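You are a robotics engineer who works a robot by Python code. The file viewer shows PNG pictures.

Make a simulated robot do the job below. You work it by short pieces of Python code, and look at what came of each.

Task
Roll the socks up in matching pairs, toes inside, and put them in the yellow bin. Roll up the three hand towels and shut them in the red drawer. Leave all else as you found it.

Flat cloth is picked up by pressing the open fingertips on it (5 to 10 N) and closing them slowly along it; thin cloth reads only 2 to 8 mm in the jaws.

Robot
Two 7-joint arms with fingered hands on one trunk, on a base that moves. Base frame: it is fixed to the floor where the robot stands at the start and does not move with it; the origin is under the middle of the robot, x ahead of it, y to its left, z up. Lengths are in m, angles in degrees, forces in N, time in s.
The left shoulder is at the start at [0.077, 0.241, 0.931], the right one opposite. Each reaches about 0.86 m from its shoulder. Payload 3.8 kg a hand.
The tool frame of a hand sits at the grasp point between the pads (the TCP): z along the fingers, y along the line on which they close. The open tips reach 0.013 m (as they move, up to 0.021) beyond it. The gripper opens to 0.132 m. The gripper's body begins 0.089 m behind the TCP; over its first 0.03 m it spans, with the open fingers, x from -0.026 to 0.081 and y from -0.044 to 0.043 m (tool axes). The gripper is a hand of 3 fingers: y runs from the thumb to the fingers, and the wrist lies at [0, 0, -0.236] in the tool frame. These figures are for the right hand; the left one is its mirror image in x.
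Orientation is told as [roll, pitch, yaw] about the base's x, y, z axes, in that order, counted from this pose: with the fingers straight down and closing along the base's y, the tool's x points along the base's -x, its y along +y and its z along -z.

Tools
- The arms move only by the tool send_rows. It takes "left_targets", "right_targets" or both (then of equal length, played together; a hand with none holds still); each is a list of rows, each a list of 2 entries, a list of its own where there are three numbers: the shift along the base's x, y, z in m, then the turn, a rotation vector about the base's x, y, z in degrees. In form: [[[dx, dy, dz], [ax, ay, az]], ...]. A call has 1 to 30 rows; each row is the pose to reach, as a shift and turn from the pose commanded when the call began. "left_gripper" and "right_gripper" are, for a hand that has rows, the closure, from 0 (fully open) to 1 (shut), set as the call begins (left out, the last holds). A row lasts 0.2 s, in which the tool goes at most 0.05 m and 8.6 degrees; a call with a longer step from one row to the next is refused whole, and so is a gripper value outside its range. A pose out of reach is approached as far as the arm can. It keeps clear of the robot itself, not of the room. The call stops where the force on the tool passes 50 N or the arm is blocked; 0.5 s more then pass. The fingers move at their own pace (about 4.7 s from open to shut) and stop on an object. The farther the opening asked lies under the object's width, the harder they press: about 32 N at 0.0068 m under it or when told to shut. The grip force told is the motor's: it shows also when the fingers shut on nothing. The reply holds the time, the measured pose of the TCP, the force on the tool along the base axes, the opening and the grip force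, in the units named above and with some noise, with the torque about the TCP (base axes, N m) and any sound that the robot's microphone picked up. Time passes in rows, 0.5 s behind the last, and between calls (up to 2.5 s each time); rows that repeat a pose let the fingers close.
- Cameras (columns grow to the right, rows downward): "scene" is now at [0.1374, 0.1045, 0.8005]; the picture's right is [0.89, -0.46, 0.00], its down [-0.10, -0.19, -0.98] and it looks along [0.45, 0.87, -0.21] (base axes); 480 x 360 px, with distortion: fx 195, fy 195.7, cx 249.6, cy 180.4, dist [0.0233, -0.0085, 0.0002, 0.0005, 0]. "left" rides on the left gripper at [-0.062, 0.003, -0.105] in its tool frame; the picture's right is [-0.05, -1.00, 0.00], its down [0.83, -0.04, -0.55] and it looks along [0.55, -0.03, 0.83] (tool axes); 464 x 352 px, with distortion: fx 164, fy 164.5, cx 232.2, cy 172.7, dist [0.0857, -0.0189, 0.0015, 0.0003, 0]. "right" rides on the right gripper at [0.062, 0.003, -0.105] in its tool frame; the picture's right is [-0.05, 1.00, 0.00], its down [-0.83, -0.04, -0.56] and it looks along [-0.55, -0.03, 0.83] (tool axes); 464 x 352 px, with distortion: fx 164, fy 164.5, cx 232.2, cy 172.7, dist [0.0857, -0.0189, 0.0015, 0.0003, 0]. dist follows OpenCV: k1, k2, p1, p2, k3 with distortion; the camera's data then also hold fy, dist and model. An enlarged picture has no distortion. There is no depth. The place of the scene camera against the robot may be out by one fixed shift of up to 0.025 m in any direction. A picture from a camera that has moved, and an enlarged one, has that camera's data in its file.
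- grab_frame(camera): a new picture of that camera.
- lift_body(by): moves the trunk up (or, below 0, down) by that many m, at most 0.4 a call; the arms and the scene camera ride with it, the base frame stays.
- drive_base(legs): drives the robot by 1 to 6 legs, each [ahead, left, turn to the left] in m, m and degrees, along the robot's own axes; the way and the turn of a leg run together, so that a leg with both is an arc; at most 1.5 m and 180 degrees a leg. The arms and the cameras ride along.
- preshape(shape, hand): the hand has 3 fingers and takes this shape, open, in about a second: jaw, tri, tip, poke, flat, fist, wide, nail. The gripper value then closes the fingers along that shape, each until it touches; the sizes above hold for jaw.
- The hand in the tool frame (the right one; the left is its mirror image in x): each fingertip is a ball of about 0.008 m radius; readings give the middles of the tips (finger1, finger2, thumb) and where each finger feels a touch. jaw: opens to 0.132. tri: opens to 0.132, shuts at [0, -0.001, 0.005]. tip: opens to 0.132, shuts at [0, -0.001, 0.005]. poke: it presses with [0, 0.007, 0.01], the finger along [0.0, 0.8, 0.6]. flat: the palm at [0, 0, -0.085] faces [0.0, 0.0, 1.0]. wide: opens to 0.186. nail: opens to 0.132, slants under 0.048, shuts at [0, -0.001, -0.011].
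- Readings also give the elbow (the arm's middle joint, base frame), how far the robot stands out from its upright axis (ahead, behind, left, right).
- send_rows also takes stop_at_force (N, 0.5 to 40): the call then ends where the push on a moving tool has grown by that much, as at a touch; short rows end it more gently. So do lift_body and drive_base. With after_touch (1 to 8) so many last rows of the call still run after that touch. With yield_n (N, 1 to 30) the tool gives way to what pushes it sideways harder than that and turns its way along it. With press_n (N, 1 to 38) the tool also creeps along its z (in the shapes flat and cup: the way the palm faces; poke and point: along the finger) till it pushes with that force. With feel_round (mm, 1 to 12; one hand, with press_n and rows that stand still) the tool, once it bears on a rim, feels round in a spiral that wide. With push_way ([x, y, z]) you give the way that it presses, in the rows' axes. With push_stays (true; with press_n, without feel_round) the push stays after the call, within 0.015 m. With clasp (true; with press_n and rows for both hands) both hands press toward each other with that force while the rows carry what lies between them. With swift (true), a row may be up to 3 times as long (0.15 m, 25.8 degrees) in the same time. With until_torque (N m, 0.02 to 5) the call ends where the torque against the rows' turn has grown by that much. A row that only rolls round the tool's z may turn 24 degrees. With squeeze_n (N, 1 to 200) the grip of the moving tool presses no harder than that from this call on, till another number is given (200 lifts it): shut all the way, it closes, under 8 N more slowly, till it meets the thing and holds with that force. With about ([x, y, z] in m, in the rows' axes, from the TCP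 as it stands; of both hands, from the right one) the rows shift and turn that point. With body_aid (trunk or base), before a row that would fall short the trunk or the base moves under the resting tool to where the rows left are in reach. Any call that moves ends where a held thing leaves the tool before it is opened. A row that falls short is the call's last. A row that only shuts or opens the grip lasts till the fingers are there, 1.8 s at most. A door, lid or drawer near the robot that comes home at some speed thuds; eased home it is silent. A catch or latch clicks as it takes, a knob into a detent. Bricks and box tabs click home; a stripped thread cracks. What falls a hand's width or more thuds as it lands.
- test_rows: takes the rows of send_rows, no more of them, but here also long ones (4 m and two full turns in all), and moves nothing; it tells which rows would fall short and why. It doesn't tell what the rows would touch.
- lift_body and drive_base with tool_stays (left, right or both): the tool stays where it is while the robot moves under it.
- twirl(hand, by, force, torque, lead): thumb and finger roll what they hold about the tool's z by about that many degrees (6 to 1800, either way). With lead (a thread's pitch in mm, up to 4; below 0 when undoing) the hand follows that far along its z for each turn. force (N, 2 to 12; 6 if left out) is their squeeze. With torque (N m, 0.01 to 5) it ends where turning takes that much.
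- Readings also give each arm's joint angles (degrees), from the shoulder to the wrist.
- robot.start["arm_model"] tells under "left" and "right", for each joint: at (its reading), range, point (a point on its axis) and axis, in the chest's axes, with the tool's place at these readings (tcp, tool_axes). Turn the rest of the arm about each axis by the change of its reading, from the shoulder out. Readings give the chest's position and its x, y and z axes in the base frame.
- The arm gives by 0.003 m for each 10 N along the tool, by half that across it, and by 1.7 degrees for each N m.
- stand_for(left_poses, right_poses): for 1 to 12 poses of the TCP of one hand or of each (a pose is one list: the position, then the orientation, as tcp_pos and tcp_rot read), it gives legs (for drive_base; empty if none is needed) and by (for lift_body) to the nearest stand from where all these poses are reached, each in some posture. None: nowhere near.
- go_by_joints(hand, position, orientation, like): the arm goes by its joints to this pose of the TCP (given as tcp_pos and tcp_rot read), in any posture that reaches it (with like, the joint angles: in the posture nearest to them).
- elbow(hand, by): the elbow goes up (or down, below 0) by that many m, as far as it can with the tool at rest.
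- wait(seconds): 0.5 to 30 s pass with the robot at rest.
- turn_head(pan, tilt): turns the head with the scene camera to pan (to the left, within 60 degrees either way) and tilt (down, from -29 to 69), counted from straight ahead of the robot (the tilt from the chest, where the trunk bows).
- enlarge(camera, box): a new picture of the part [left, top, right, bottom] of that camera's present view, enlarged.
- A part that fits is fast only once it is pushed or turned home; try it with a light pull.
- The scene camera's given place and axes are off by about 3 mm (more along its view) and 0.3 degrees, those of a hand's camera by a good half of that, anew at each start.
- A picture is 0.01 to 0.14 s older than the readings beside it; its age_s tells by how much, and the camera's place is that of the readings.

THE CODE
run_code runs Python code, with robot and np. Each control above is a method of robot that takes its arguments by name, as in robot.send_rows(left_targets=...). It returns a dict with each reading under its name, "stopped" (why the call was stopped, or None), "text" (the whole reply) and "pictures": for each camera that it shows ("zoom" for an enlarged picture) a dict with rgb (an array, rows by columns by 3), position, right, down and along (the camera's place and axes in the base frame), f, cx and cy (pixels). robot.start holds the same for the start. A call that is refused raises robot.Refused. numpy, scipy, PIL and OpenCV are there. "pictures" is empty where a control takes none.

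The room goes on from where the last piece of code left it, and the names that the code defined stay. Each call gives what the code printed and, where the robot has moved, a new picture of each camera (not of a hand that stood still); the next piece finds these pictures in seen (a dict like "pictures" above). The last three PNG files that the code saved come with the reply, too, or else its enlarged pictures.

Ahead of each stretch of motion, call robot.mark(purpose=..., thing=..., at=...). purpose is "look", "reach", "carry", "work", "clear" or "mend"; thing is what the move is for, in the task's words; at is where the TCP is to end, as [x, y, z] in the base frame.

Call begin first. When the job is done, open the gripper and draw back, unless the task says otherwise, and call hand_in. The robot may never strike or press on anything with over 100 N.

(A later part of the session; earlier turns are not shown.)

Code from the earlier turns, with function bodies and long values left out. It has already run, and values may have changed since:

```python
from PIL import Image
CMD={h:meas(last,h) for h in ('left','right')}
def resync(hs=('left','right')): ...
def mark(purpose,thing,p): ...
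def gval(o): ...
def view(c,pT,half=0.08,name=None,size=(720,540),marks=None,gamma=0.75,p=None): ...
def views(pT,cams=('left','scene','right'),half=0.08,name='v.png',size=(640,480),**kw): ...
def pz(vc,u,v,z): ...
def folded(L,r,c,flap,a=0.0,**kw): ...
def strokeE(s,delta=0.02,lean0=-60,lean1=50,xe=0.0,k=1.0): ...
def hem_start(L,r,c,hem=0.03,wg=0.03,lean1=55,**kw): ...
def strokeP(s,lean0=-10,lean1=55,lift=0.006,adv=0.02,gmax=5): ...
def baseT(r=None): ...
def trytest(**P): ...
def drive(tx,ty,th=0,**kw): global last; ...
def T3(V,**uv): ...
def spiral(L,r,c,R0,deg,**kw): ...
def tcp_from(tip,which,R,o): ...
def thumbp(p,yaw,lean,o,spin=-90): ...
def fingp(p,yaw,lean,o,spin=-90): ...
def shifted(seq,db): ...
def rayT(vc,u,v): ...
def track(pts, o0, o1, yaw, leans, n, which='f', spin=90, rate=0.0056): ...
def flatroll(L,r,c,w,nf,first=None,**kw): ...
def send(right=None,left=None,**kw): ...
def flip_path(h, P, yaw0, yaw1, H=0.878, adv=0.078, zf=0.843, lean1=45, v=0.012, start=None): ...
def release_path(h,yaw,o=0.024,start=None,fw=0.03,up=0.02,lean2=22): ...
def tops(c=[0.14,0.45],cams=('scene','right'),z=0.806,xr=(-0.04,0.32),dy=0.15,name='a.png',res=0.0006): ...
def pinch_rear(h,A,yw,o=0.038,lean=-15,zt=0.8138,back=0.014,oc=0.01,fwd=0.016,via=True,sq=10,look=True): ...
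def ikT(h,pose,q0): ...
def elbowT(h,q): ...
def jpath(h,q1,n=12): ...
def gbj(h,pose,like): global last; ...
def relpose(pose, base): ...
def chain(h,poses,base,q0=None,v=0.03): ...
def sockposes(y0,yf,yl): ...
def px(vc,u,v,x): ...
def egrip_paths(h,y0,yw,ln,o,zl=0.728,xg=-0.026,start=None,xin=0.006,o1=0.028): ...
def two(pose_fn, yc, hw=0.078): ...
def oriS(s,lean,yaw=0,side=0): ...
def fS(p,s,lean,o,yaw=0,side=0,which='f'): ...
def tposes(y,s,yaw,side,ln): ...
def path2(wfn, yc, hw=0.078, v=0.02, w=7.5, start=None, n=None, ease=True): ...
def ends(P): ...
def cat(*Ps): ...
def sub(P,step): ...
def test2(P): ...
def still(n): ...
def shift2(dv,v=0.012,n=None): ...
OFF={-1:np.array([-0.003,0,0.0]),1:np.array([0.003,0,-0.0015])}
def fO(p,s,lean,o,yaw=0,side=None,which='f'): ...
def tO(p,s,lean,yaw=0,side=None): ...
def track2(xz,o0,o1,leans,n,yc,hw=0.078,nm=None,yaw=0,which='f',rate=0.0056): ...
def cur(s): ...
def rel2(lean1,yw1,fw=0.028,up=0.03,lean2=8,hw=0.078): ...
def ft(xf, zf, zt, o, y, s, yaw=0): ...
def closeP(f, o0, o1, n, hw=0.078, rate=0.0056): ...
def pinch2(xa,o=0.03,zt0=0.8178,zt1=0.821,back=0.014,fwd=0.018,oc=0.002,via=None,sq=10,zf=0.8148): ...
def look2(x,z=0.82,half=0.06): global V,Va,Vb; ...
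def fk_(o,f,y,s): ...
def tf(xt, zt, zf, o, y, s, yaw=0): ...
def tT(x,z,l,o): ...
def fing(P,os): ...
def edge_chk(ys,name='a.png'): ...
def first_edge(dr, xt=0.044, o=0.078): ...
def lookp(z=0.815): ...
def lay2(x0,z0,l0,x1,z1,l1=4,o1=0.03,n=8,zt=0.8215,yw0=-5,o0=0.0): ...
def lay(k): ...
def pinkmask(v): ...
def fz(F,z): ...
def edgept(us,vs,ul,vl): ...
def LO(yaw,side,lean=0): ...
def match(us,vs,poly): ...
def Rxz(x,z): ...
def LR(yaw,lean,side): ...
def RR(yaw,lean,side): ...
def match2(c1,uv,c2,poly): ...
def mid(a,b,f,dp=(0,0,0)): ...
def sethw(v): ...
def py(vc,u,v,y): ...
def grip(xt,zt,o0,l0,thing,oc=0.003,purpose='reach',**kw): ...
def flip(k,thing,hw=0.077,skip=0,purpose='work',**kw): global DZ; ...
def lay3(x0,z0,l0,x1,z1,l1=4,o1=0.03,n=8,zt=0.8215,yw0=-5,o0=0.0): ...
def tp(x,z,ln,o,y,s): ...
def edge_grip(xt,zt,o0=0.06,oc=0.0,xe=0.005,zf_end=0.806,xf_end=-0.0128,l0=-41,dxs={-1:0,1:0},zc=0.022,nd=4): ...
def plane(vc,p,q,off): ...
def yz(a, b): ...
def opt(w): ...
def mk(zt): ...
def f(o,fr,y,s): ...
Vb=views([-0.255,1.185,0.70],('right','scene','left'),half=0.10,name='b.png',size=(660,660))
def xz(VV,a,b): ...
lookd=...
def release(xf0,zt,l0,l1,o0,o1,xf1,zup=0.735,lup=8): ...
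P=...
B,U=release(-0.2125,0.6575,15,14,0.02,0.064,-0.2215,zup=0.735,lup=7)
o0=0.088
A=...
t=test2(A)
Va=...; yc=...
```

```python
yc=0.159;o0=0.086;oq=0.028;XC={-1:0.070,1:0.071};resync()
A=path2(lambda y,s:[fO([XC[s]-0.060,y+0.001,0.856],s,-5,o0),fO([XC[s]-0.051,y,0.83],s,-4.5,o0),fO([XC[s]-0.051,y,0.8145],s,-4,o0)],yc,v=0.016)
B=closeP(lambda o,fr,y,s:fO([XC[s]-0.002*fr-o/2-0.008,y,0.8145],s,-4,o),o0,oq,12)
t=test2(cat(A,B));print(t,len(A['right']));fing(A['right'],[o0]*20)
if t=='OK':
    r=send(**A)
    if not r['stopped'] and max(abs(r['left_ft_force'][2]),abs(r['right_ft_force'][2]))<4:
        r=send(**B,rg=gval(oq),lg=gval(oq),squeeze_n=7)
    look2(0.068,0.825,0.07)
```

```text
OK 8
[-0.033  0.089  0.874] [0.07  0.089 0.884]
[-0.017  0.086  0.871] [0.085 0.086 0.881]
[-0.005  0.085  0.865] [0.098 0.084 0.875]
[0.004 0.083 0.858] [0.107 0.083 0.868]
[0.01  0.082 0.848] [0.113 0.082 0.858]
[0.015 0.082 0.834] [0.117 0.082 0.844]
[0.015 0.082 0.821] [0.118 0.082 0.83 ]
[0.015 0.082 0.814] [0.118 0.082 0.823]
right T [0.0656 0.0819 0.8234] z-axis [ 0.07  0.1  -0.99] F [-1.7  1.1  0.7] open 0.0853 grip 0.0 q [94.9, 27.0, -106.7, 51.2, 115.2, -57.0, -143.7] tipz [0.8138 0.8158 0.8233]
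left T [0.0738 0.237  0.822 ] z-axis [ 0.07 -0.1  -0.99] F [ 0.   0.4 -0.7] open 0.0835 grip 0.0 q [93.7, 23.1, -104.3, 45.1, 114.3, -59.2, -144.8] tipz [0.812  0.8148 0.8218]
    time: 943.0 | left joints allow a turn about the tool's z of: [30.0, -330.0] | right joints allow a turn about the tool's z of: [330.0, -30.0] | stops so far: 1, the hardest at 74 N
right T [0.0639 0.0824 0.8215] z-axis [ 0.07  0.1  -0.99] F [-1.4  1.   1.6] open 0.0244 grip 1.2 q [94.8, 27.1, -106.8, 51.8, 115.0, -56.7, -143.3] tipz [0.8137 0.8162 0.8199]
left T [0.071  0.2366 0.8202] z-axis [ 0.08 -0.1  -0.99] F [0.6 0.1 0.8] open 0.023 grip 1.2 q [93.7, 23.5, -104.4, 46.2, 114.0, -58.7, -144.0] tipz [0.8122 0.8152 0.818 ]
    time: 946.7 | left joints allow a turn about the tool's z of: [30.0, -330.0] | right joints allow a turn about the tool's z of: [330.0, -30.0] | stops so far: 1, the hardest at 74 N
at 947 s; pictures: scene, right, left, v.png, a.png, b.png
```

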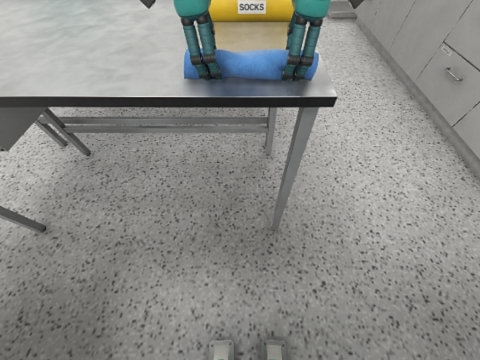

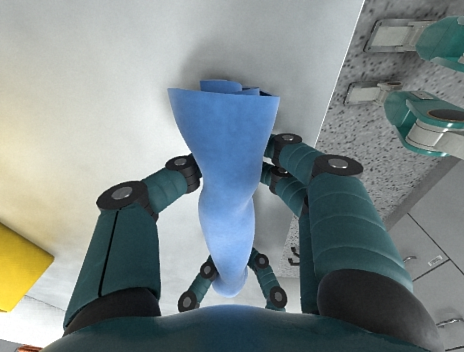

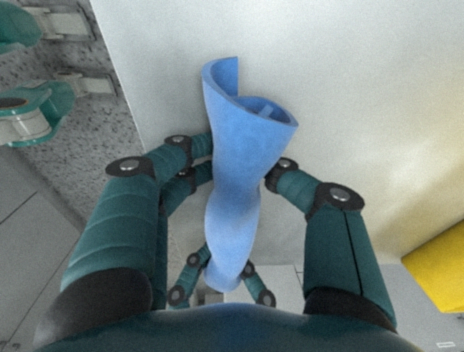

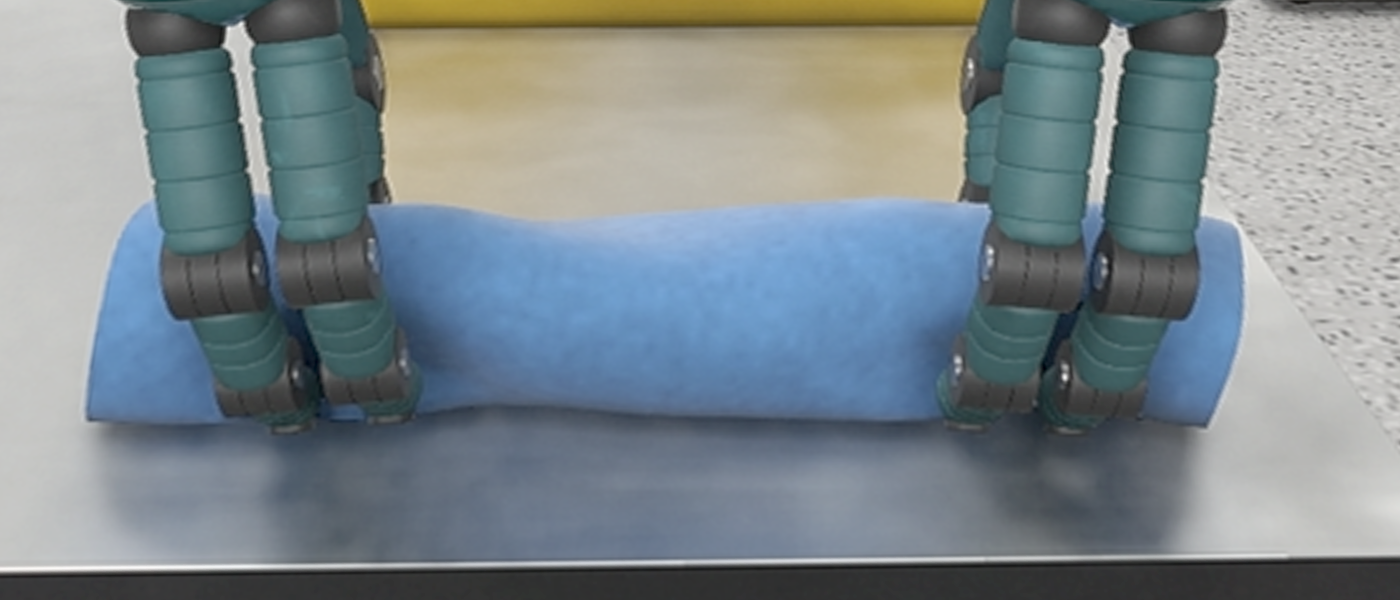

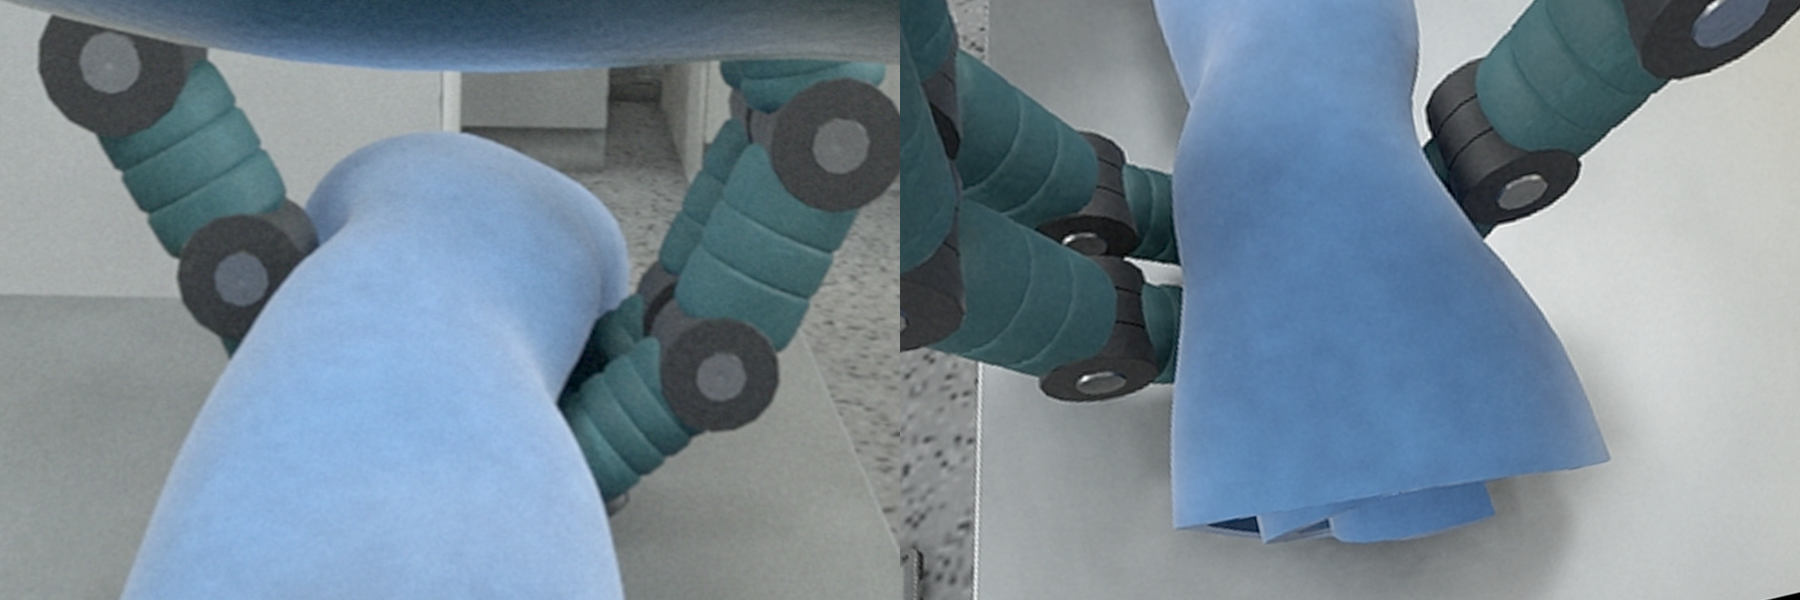

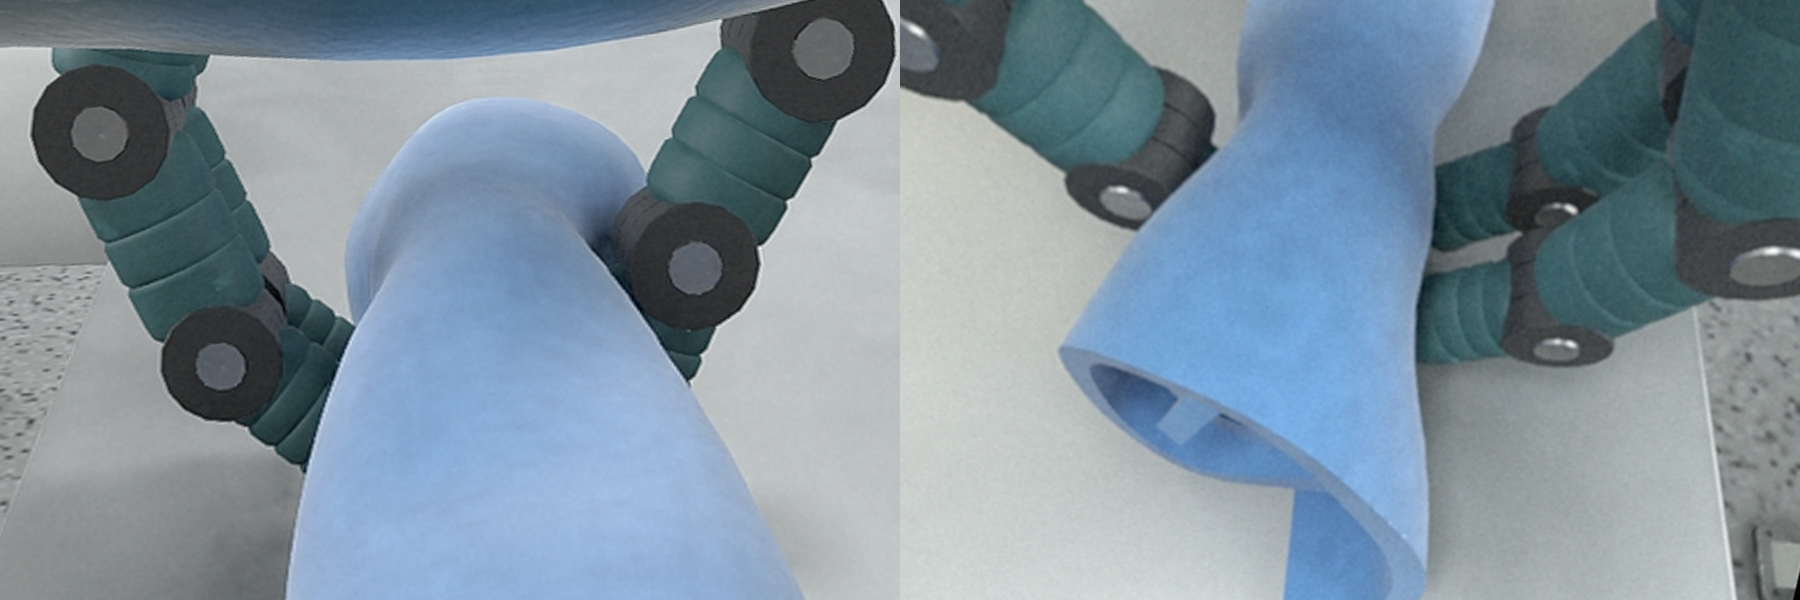

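```python
resync()
P=path2(lambda y,s:[tO([0.066,y,0.85],s,-4),tO([0.04,y+0.003,0.885],s,-4)],yc,v=0.016)
t=test2(P);print(t,len(P['right']))
if t=='OK':
    mark('carry','blue hand towel',[-0.13,0.943,0.667])
    r=send(**P)
    V=views([0.04,yc,0.875],('scene',),half=0.17,name='v.png',size=(1200,500))
    Vb=views([0.47,0.16,0.87],('left','right'),half=0.2,name='b.png',size=(800,600))
```

```text
OK 6
right T [0.0352 0.0846 0.8846] z-axis [ 0.06  0.1  -0.99] F [-1.2  0.8  0.5] open 0.0242 grip 0.7 q [103.5, 35.3, -108.1, 68.3, 115.1, -57.5, -134.4] tipz [0.877  0.8795 0.8822]
left T [0.0423 0.2395 0.883 ] z-axis [ 0.06 -0.1  -0.99] F [ 0.3  0.4 -0.6] open 0.0228 grip 0.9 q [102.5, 32.9, -106.4, 64.7, 114.7, -59.0, -135.2] tipz [0.8752 0.8782 0.8805]
    time: 948.6 | left joints allow a turn about the tool's z of: [40.0, -330.0] | right joints allow a turn about the tool's z of: [330.0, -40.0] | stops so far: 1, the hardest at 74 N
at 949 s; pictures: scene, right, left, v.png, b.png
```

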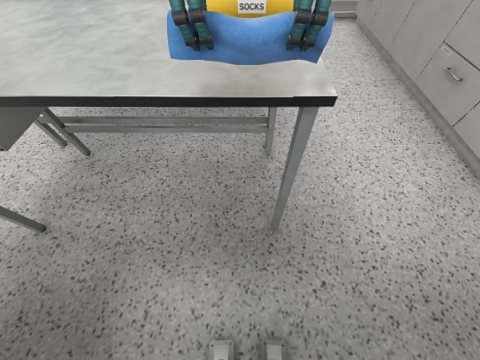

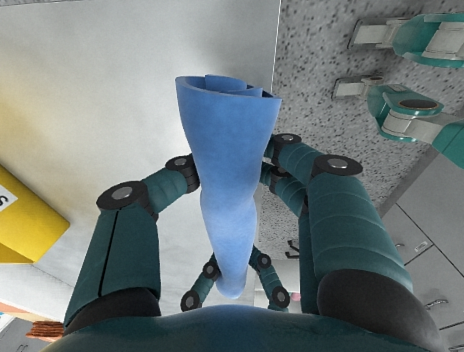

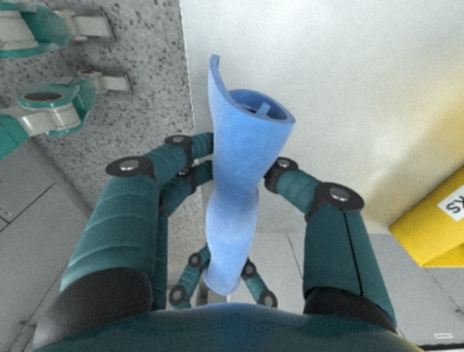

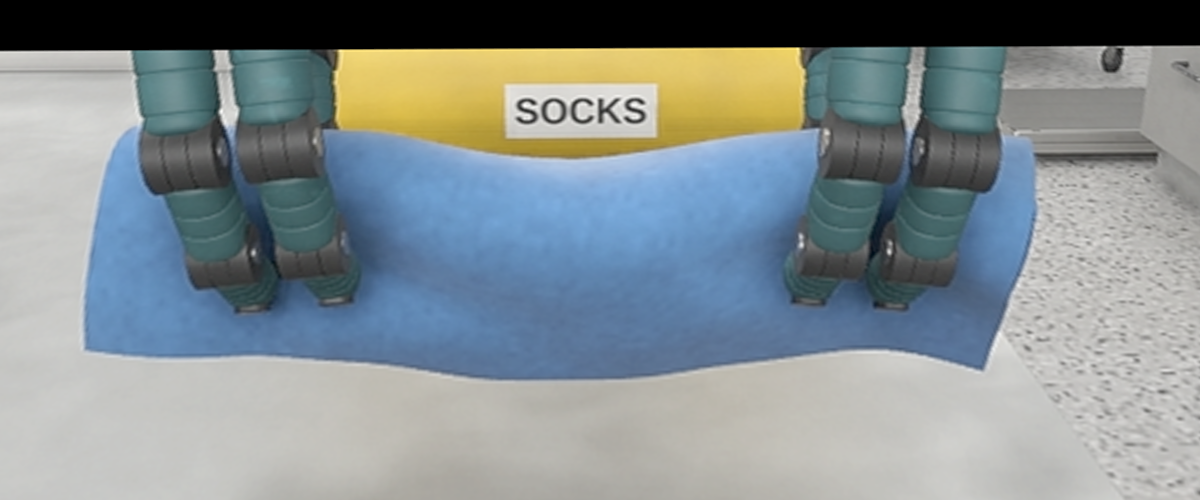

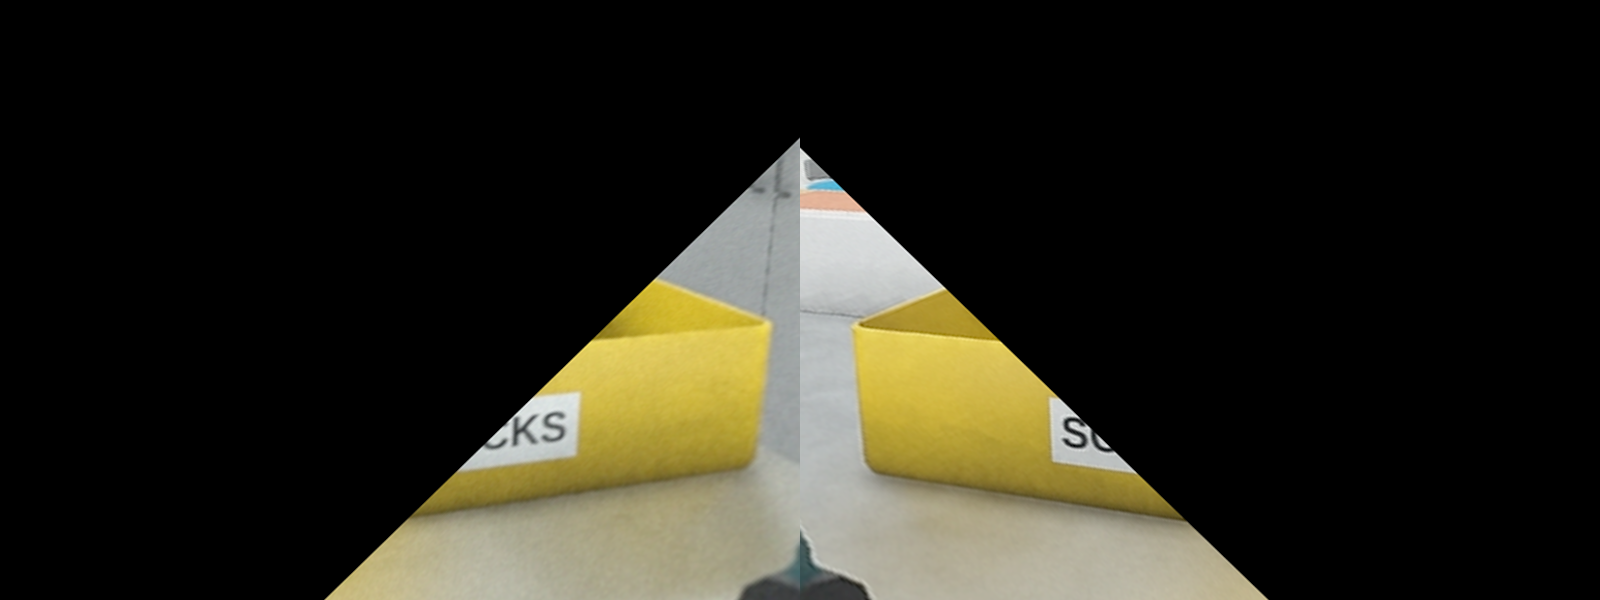

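```python
r=drive(-0.533,1.032)
print(CMD['right'][0],CMD['left'][0],r['right_opening'],r['left_opening'])
V=views([-0.12,1.02,0.70],('scene',),half=0.28,name='v.png',size=(1200,1000))
tops([-0.15,1.02],('scene','right','left'),z=0.667,xr=(-0.32,0.05),dy=0.22,name='a.png',res=0.0007)
```

```text
base [-0.533  1.025  0.   ] 0.3 None
[0.03520087 0.95001716 0.8848    ] [0.04076004 1.10472364 0.8825    ] 0.0242 0.0228
at 956 s; pictures: scene, right, left, v.png, a.png
```

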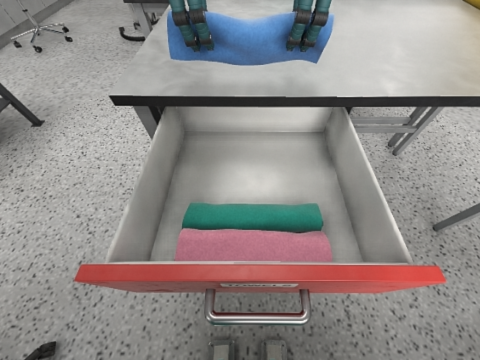

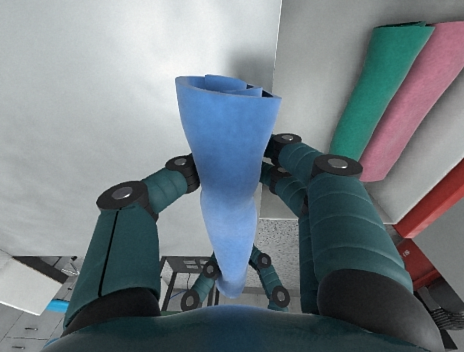

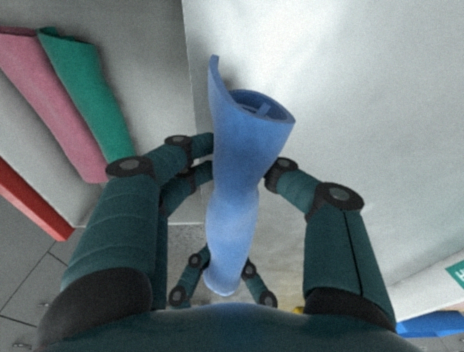

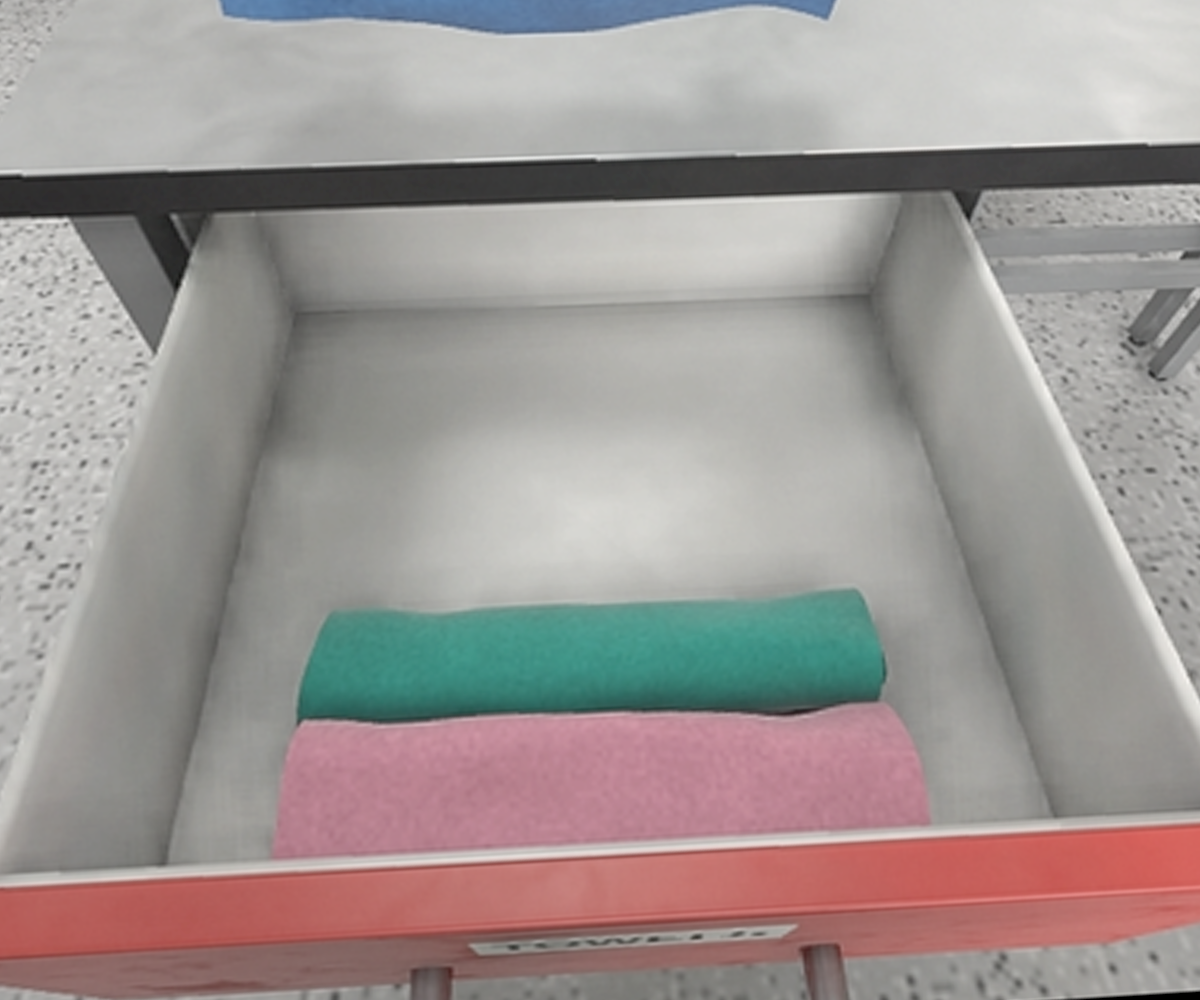

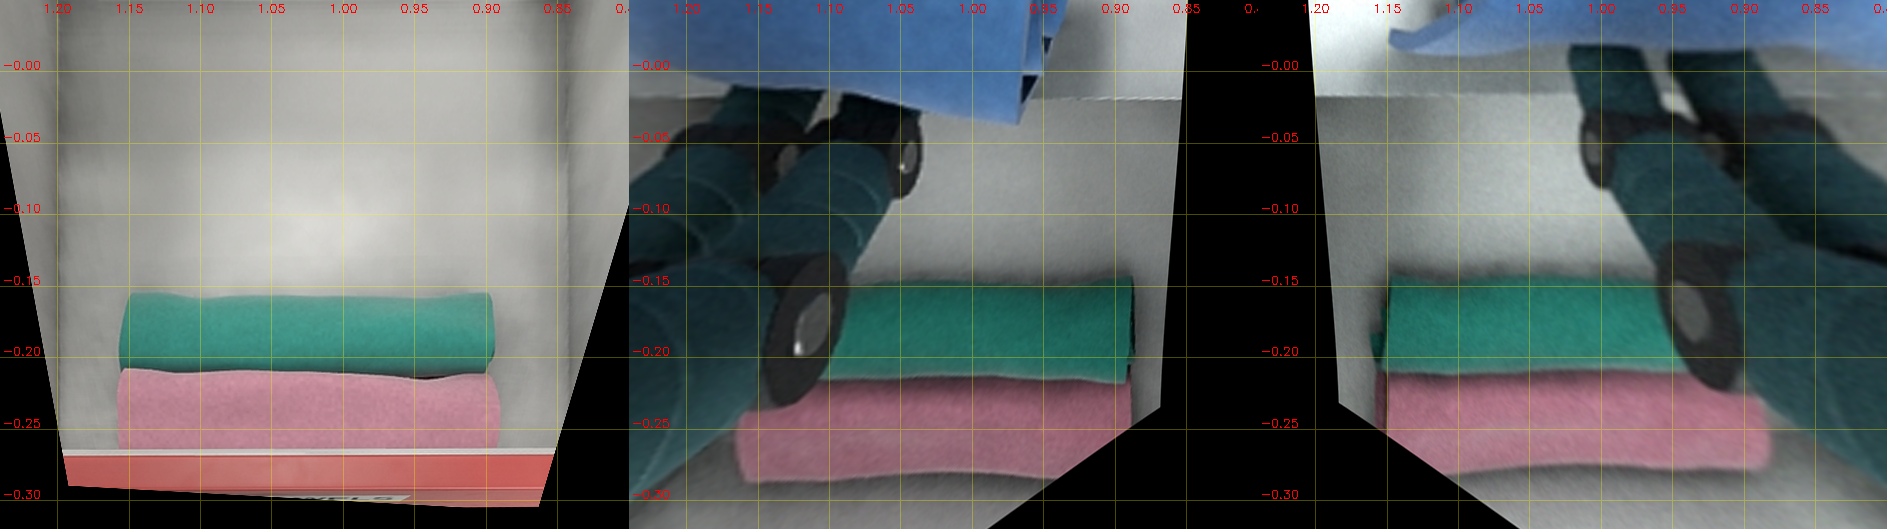

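```python
yc=1.021;resync()
P=path2(lambda y,s:[tO([-0.025,y+0.004,0.887],s,-3),tO([-0.074,y+0.001,0.85],s,-2),tO([-0.081,y,0.77],s,-1),tO([-0.081,y,0.705],s,0)],yc,v=0.03,ease=False)
Q=path2(lambda y,s:[tO([-0.087,y,0.682],s,1),tO([-0.104,y,0.669],s,6),tO([-0.12,y,0.666],s,10),tO([-0.136,y,0.666],s,12)],yc,v=0.011,start=ends(P),ease=False)
t=test2(cat(P,Q));print(t,len(P['right']),len(Q['right']));fing(P['right']+Q['right'],[0.023]*30)
if t=='OK':
    r=send(**cat(P,Q));lookd(-0.16,0.67,0.10)
```

```text
OK 10 8
[-0.013  0.95   0.88 ] [0.027 0.95  0.884]
[-0.039  0.949  0.881] [0.001 0.949 0.884]
[-0.065  0.948  0.877] [-0.025  0.948  0.88 ]
[-0.089  0.946  0.858] [-0.05   0.946  0.861]
[-0.099  0.945  0.837] [-0.059  0.945  0.839]
[-0.102  0.945  0.811] [-0.062  0.945  0.813]
[-0.104  0.945  0.782] [-0.064  0.944  0.783]
[-0.104  0.945  0.754] [-0.064  0.944  0.756]
[-0.104  0.945  0.727] [-0.064  0.944  0.728]
[-0.105  0.945  0.7  ] [-0.064  0.944  0.701]
[-0.106  0.945  0.69 ] [-0.066  0.944  0.69 ]
[-0.109  0.945  0.681] [-0.069  0.944  0.681]
[-0.114  0.945  0.674] [-0.074  0.944  0.673]
[-0.122  0.945  0.668] [-0.082  0.944  0.666]
[-0.131  0.945  0.665] [-0.091  0.944  0.662]
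[-0.141  0.945  0.664] [-0.101  0.944  0.659]
[-0.15   0.945  0.665] [-0.111  0.944  0.658]
[-0.16   0.945  0.665] [-0.121  0.944  0.658]
right T [-0.1396  0.9432  0.6666] z-axis [-0.21  0.1  -0.97] F [-1.6  0.9  1.2] open 0.0244 grip 0.6 q [83.6, 29.1, -115.5, 76.5, 108.3, -44.1, -125.3] tipz [0.6639 0.6665 0.6592]
left T [-0.1336  1.0976  0.6644] z-axis [-0.21 -0.1  -0.97] F [-0.   0.2 -0.9] open 0.0228 grip 0.0 q [82.8, 25.7, -113.6, 72.2, 108.6, -46.3, -126.2] tipz [0.6616 0.6644 0.6561]
    time: 960.5 | left joints allow a turn about the tool's z of: [40.0, -320.0] | right joints allow a turn about the tool's z of: [320.0, -50.0] | stops so far: 1, the hardest at 74 N
at 961 s; pictures: scene, right, left, v.png, a.png, b.png
```

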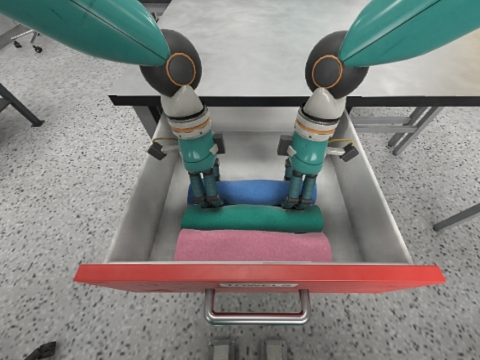

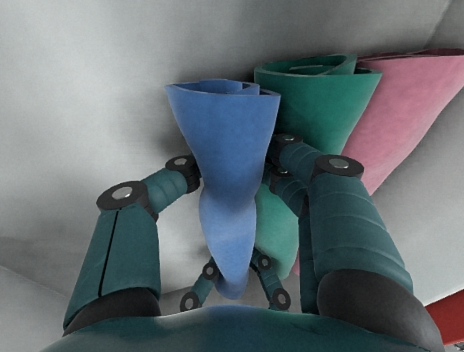

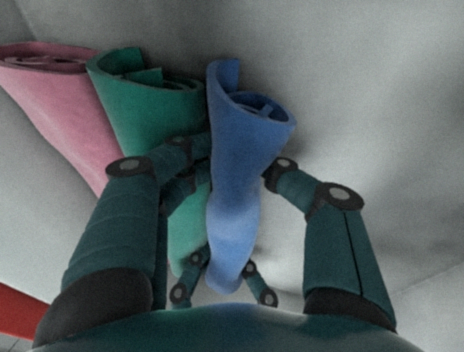

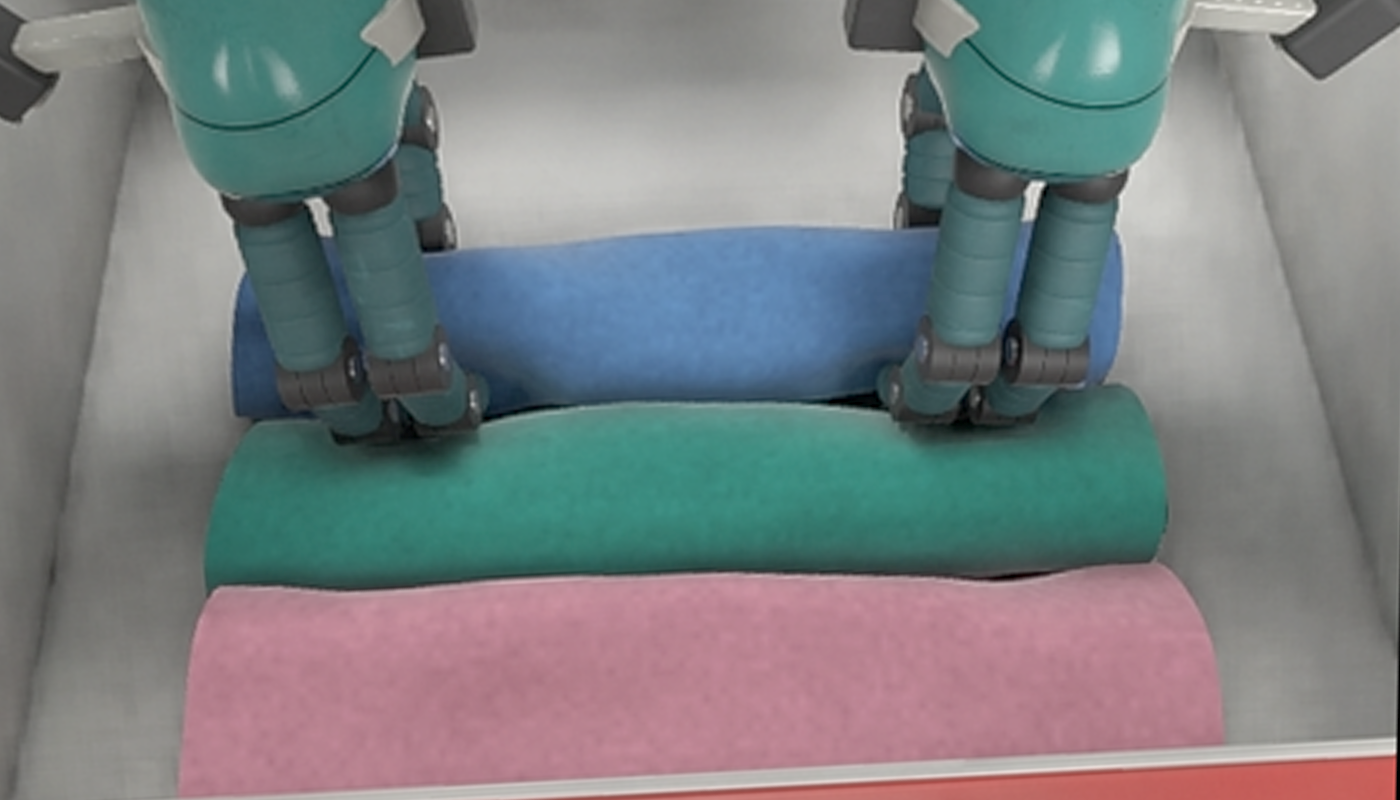

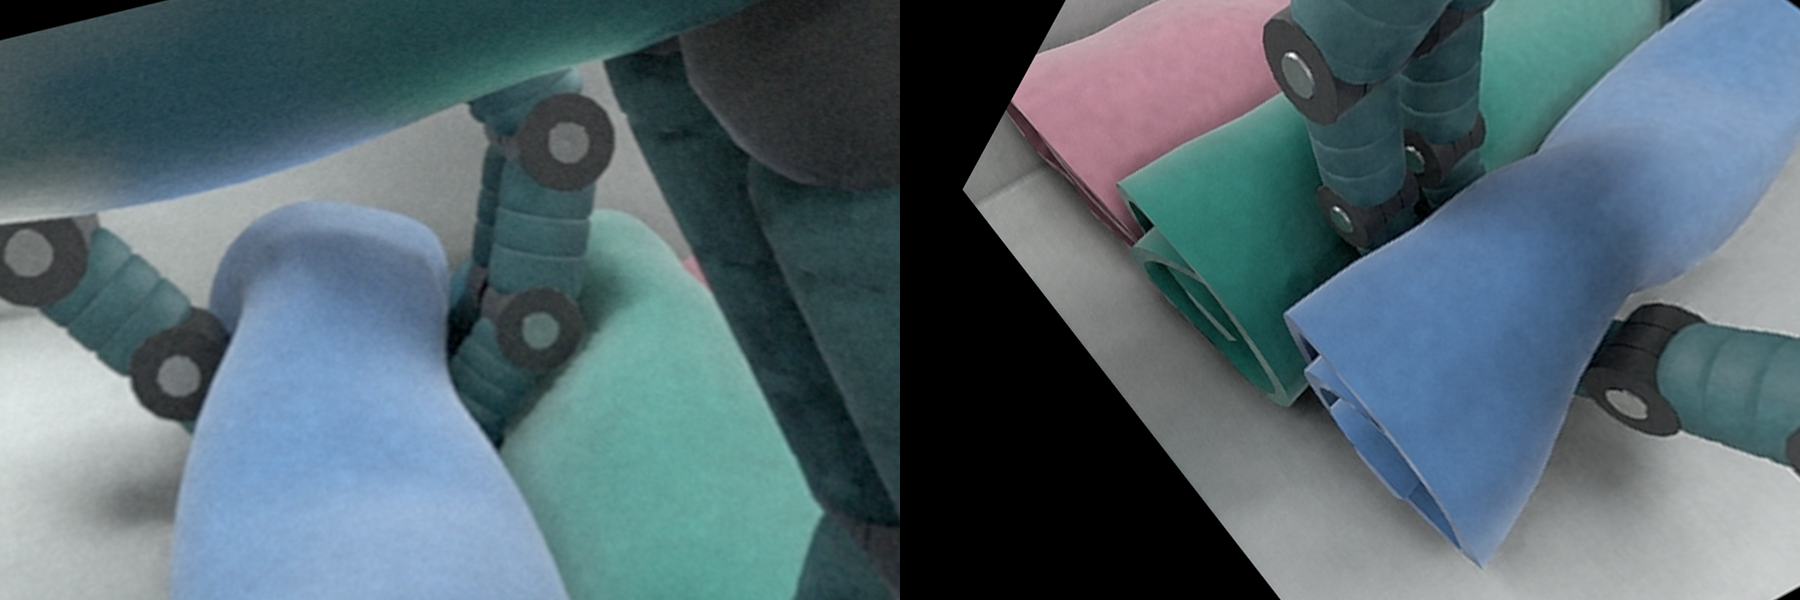

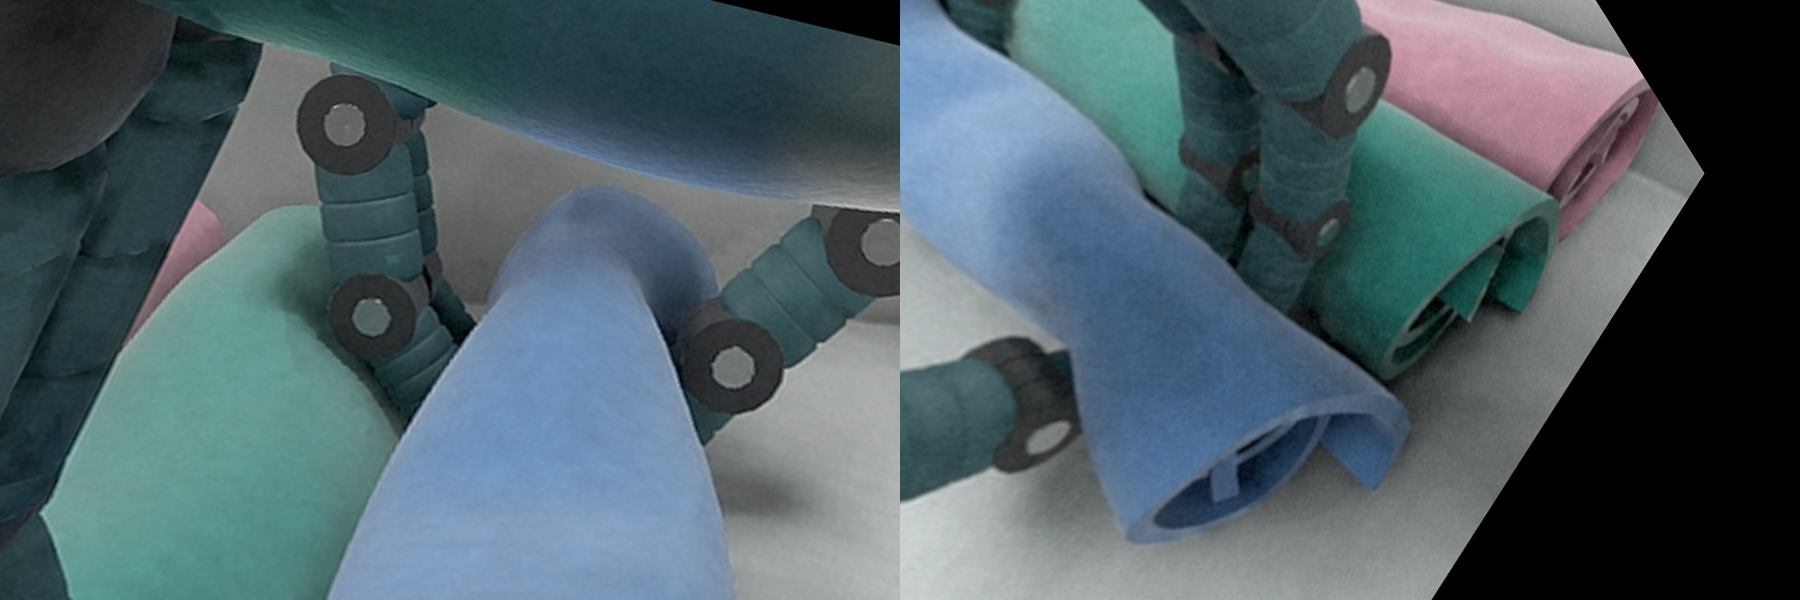

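```python
B,U=release(-0.157,0.659,12,13,0.023,0.066,-0.1665,zup=0.735,lup=6)
t=test2(cat(B,U));print(t)
if t=='OK':
    mark('clear','blue hand towel',U['right'][-1][0])
    r=send(**cat(B,U),rg=gval(0.066),lg=gval(0.066));lookd(-0.18,0.67,0.12)
```

```text
OK
right T [-0.1178  0.943   0.7349] z-axis [-0.11  0.11 -0.99] F [-1.8  0.7  1. ] open 0.066 grip 0.0 q [93.4, 34.8, -117.1, 88.3, 103.9, -42.0, -116.5] tipz [0.7336 0.7352 0.7268]
left T [-0.111  1.097  0.734] z-axis [-0.1  -0.1  -0.99] F [ 0.1  0.7 -0.8] open 0.0653 grip 0.0 q [92.7, 31.4, -115.1, 84.4, 104.6, -44.1, -117.1] tipz [0.7322 0.7333 0.726 ]
    time: 963.7 | left joints allow a turn about the tool's z of: [50.0, -320.0] | right joints allow a turn about the tool's z of: [320.0, -50.0] | stops so far: 1, the hardest at 74 N
at 964 s; pictures: scene, right, left, v.png, a.png, b.png
```

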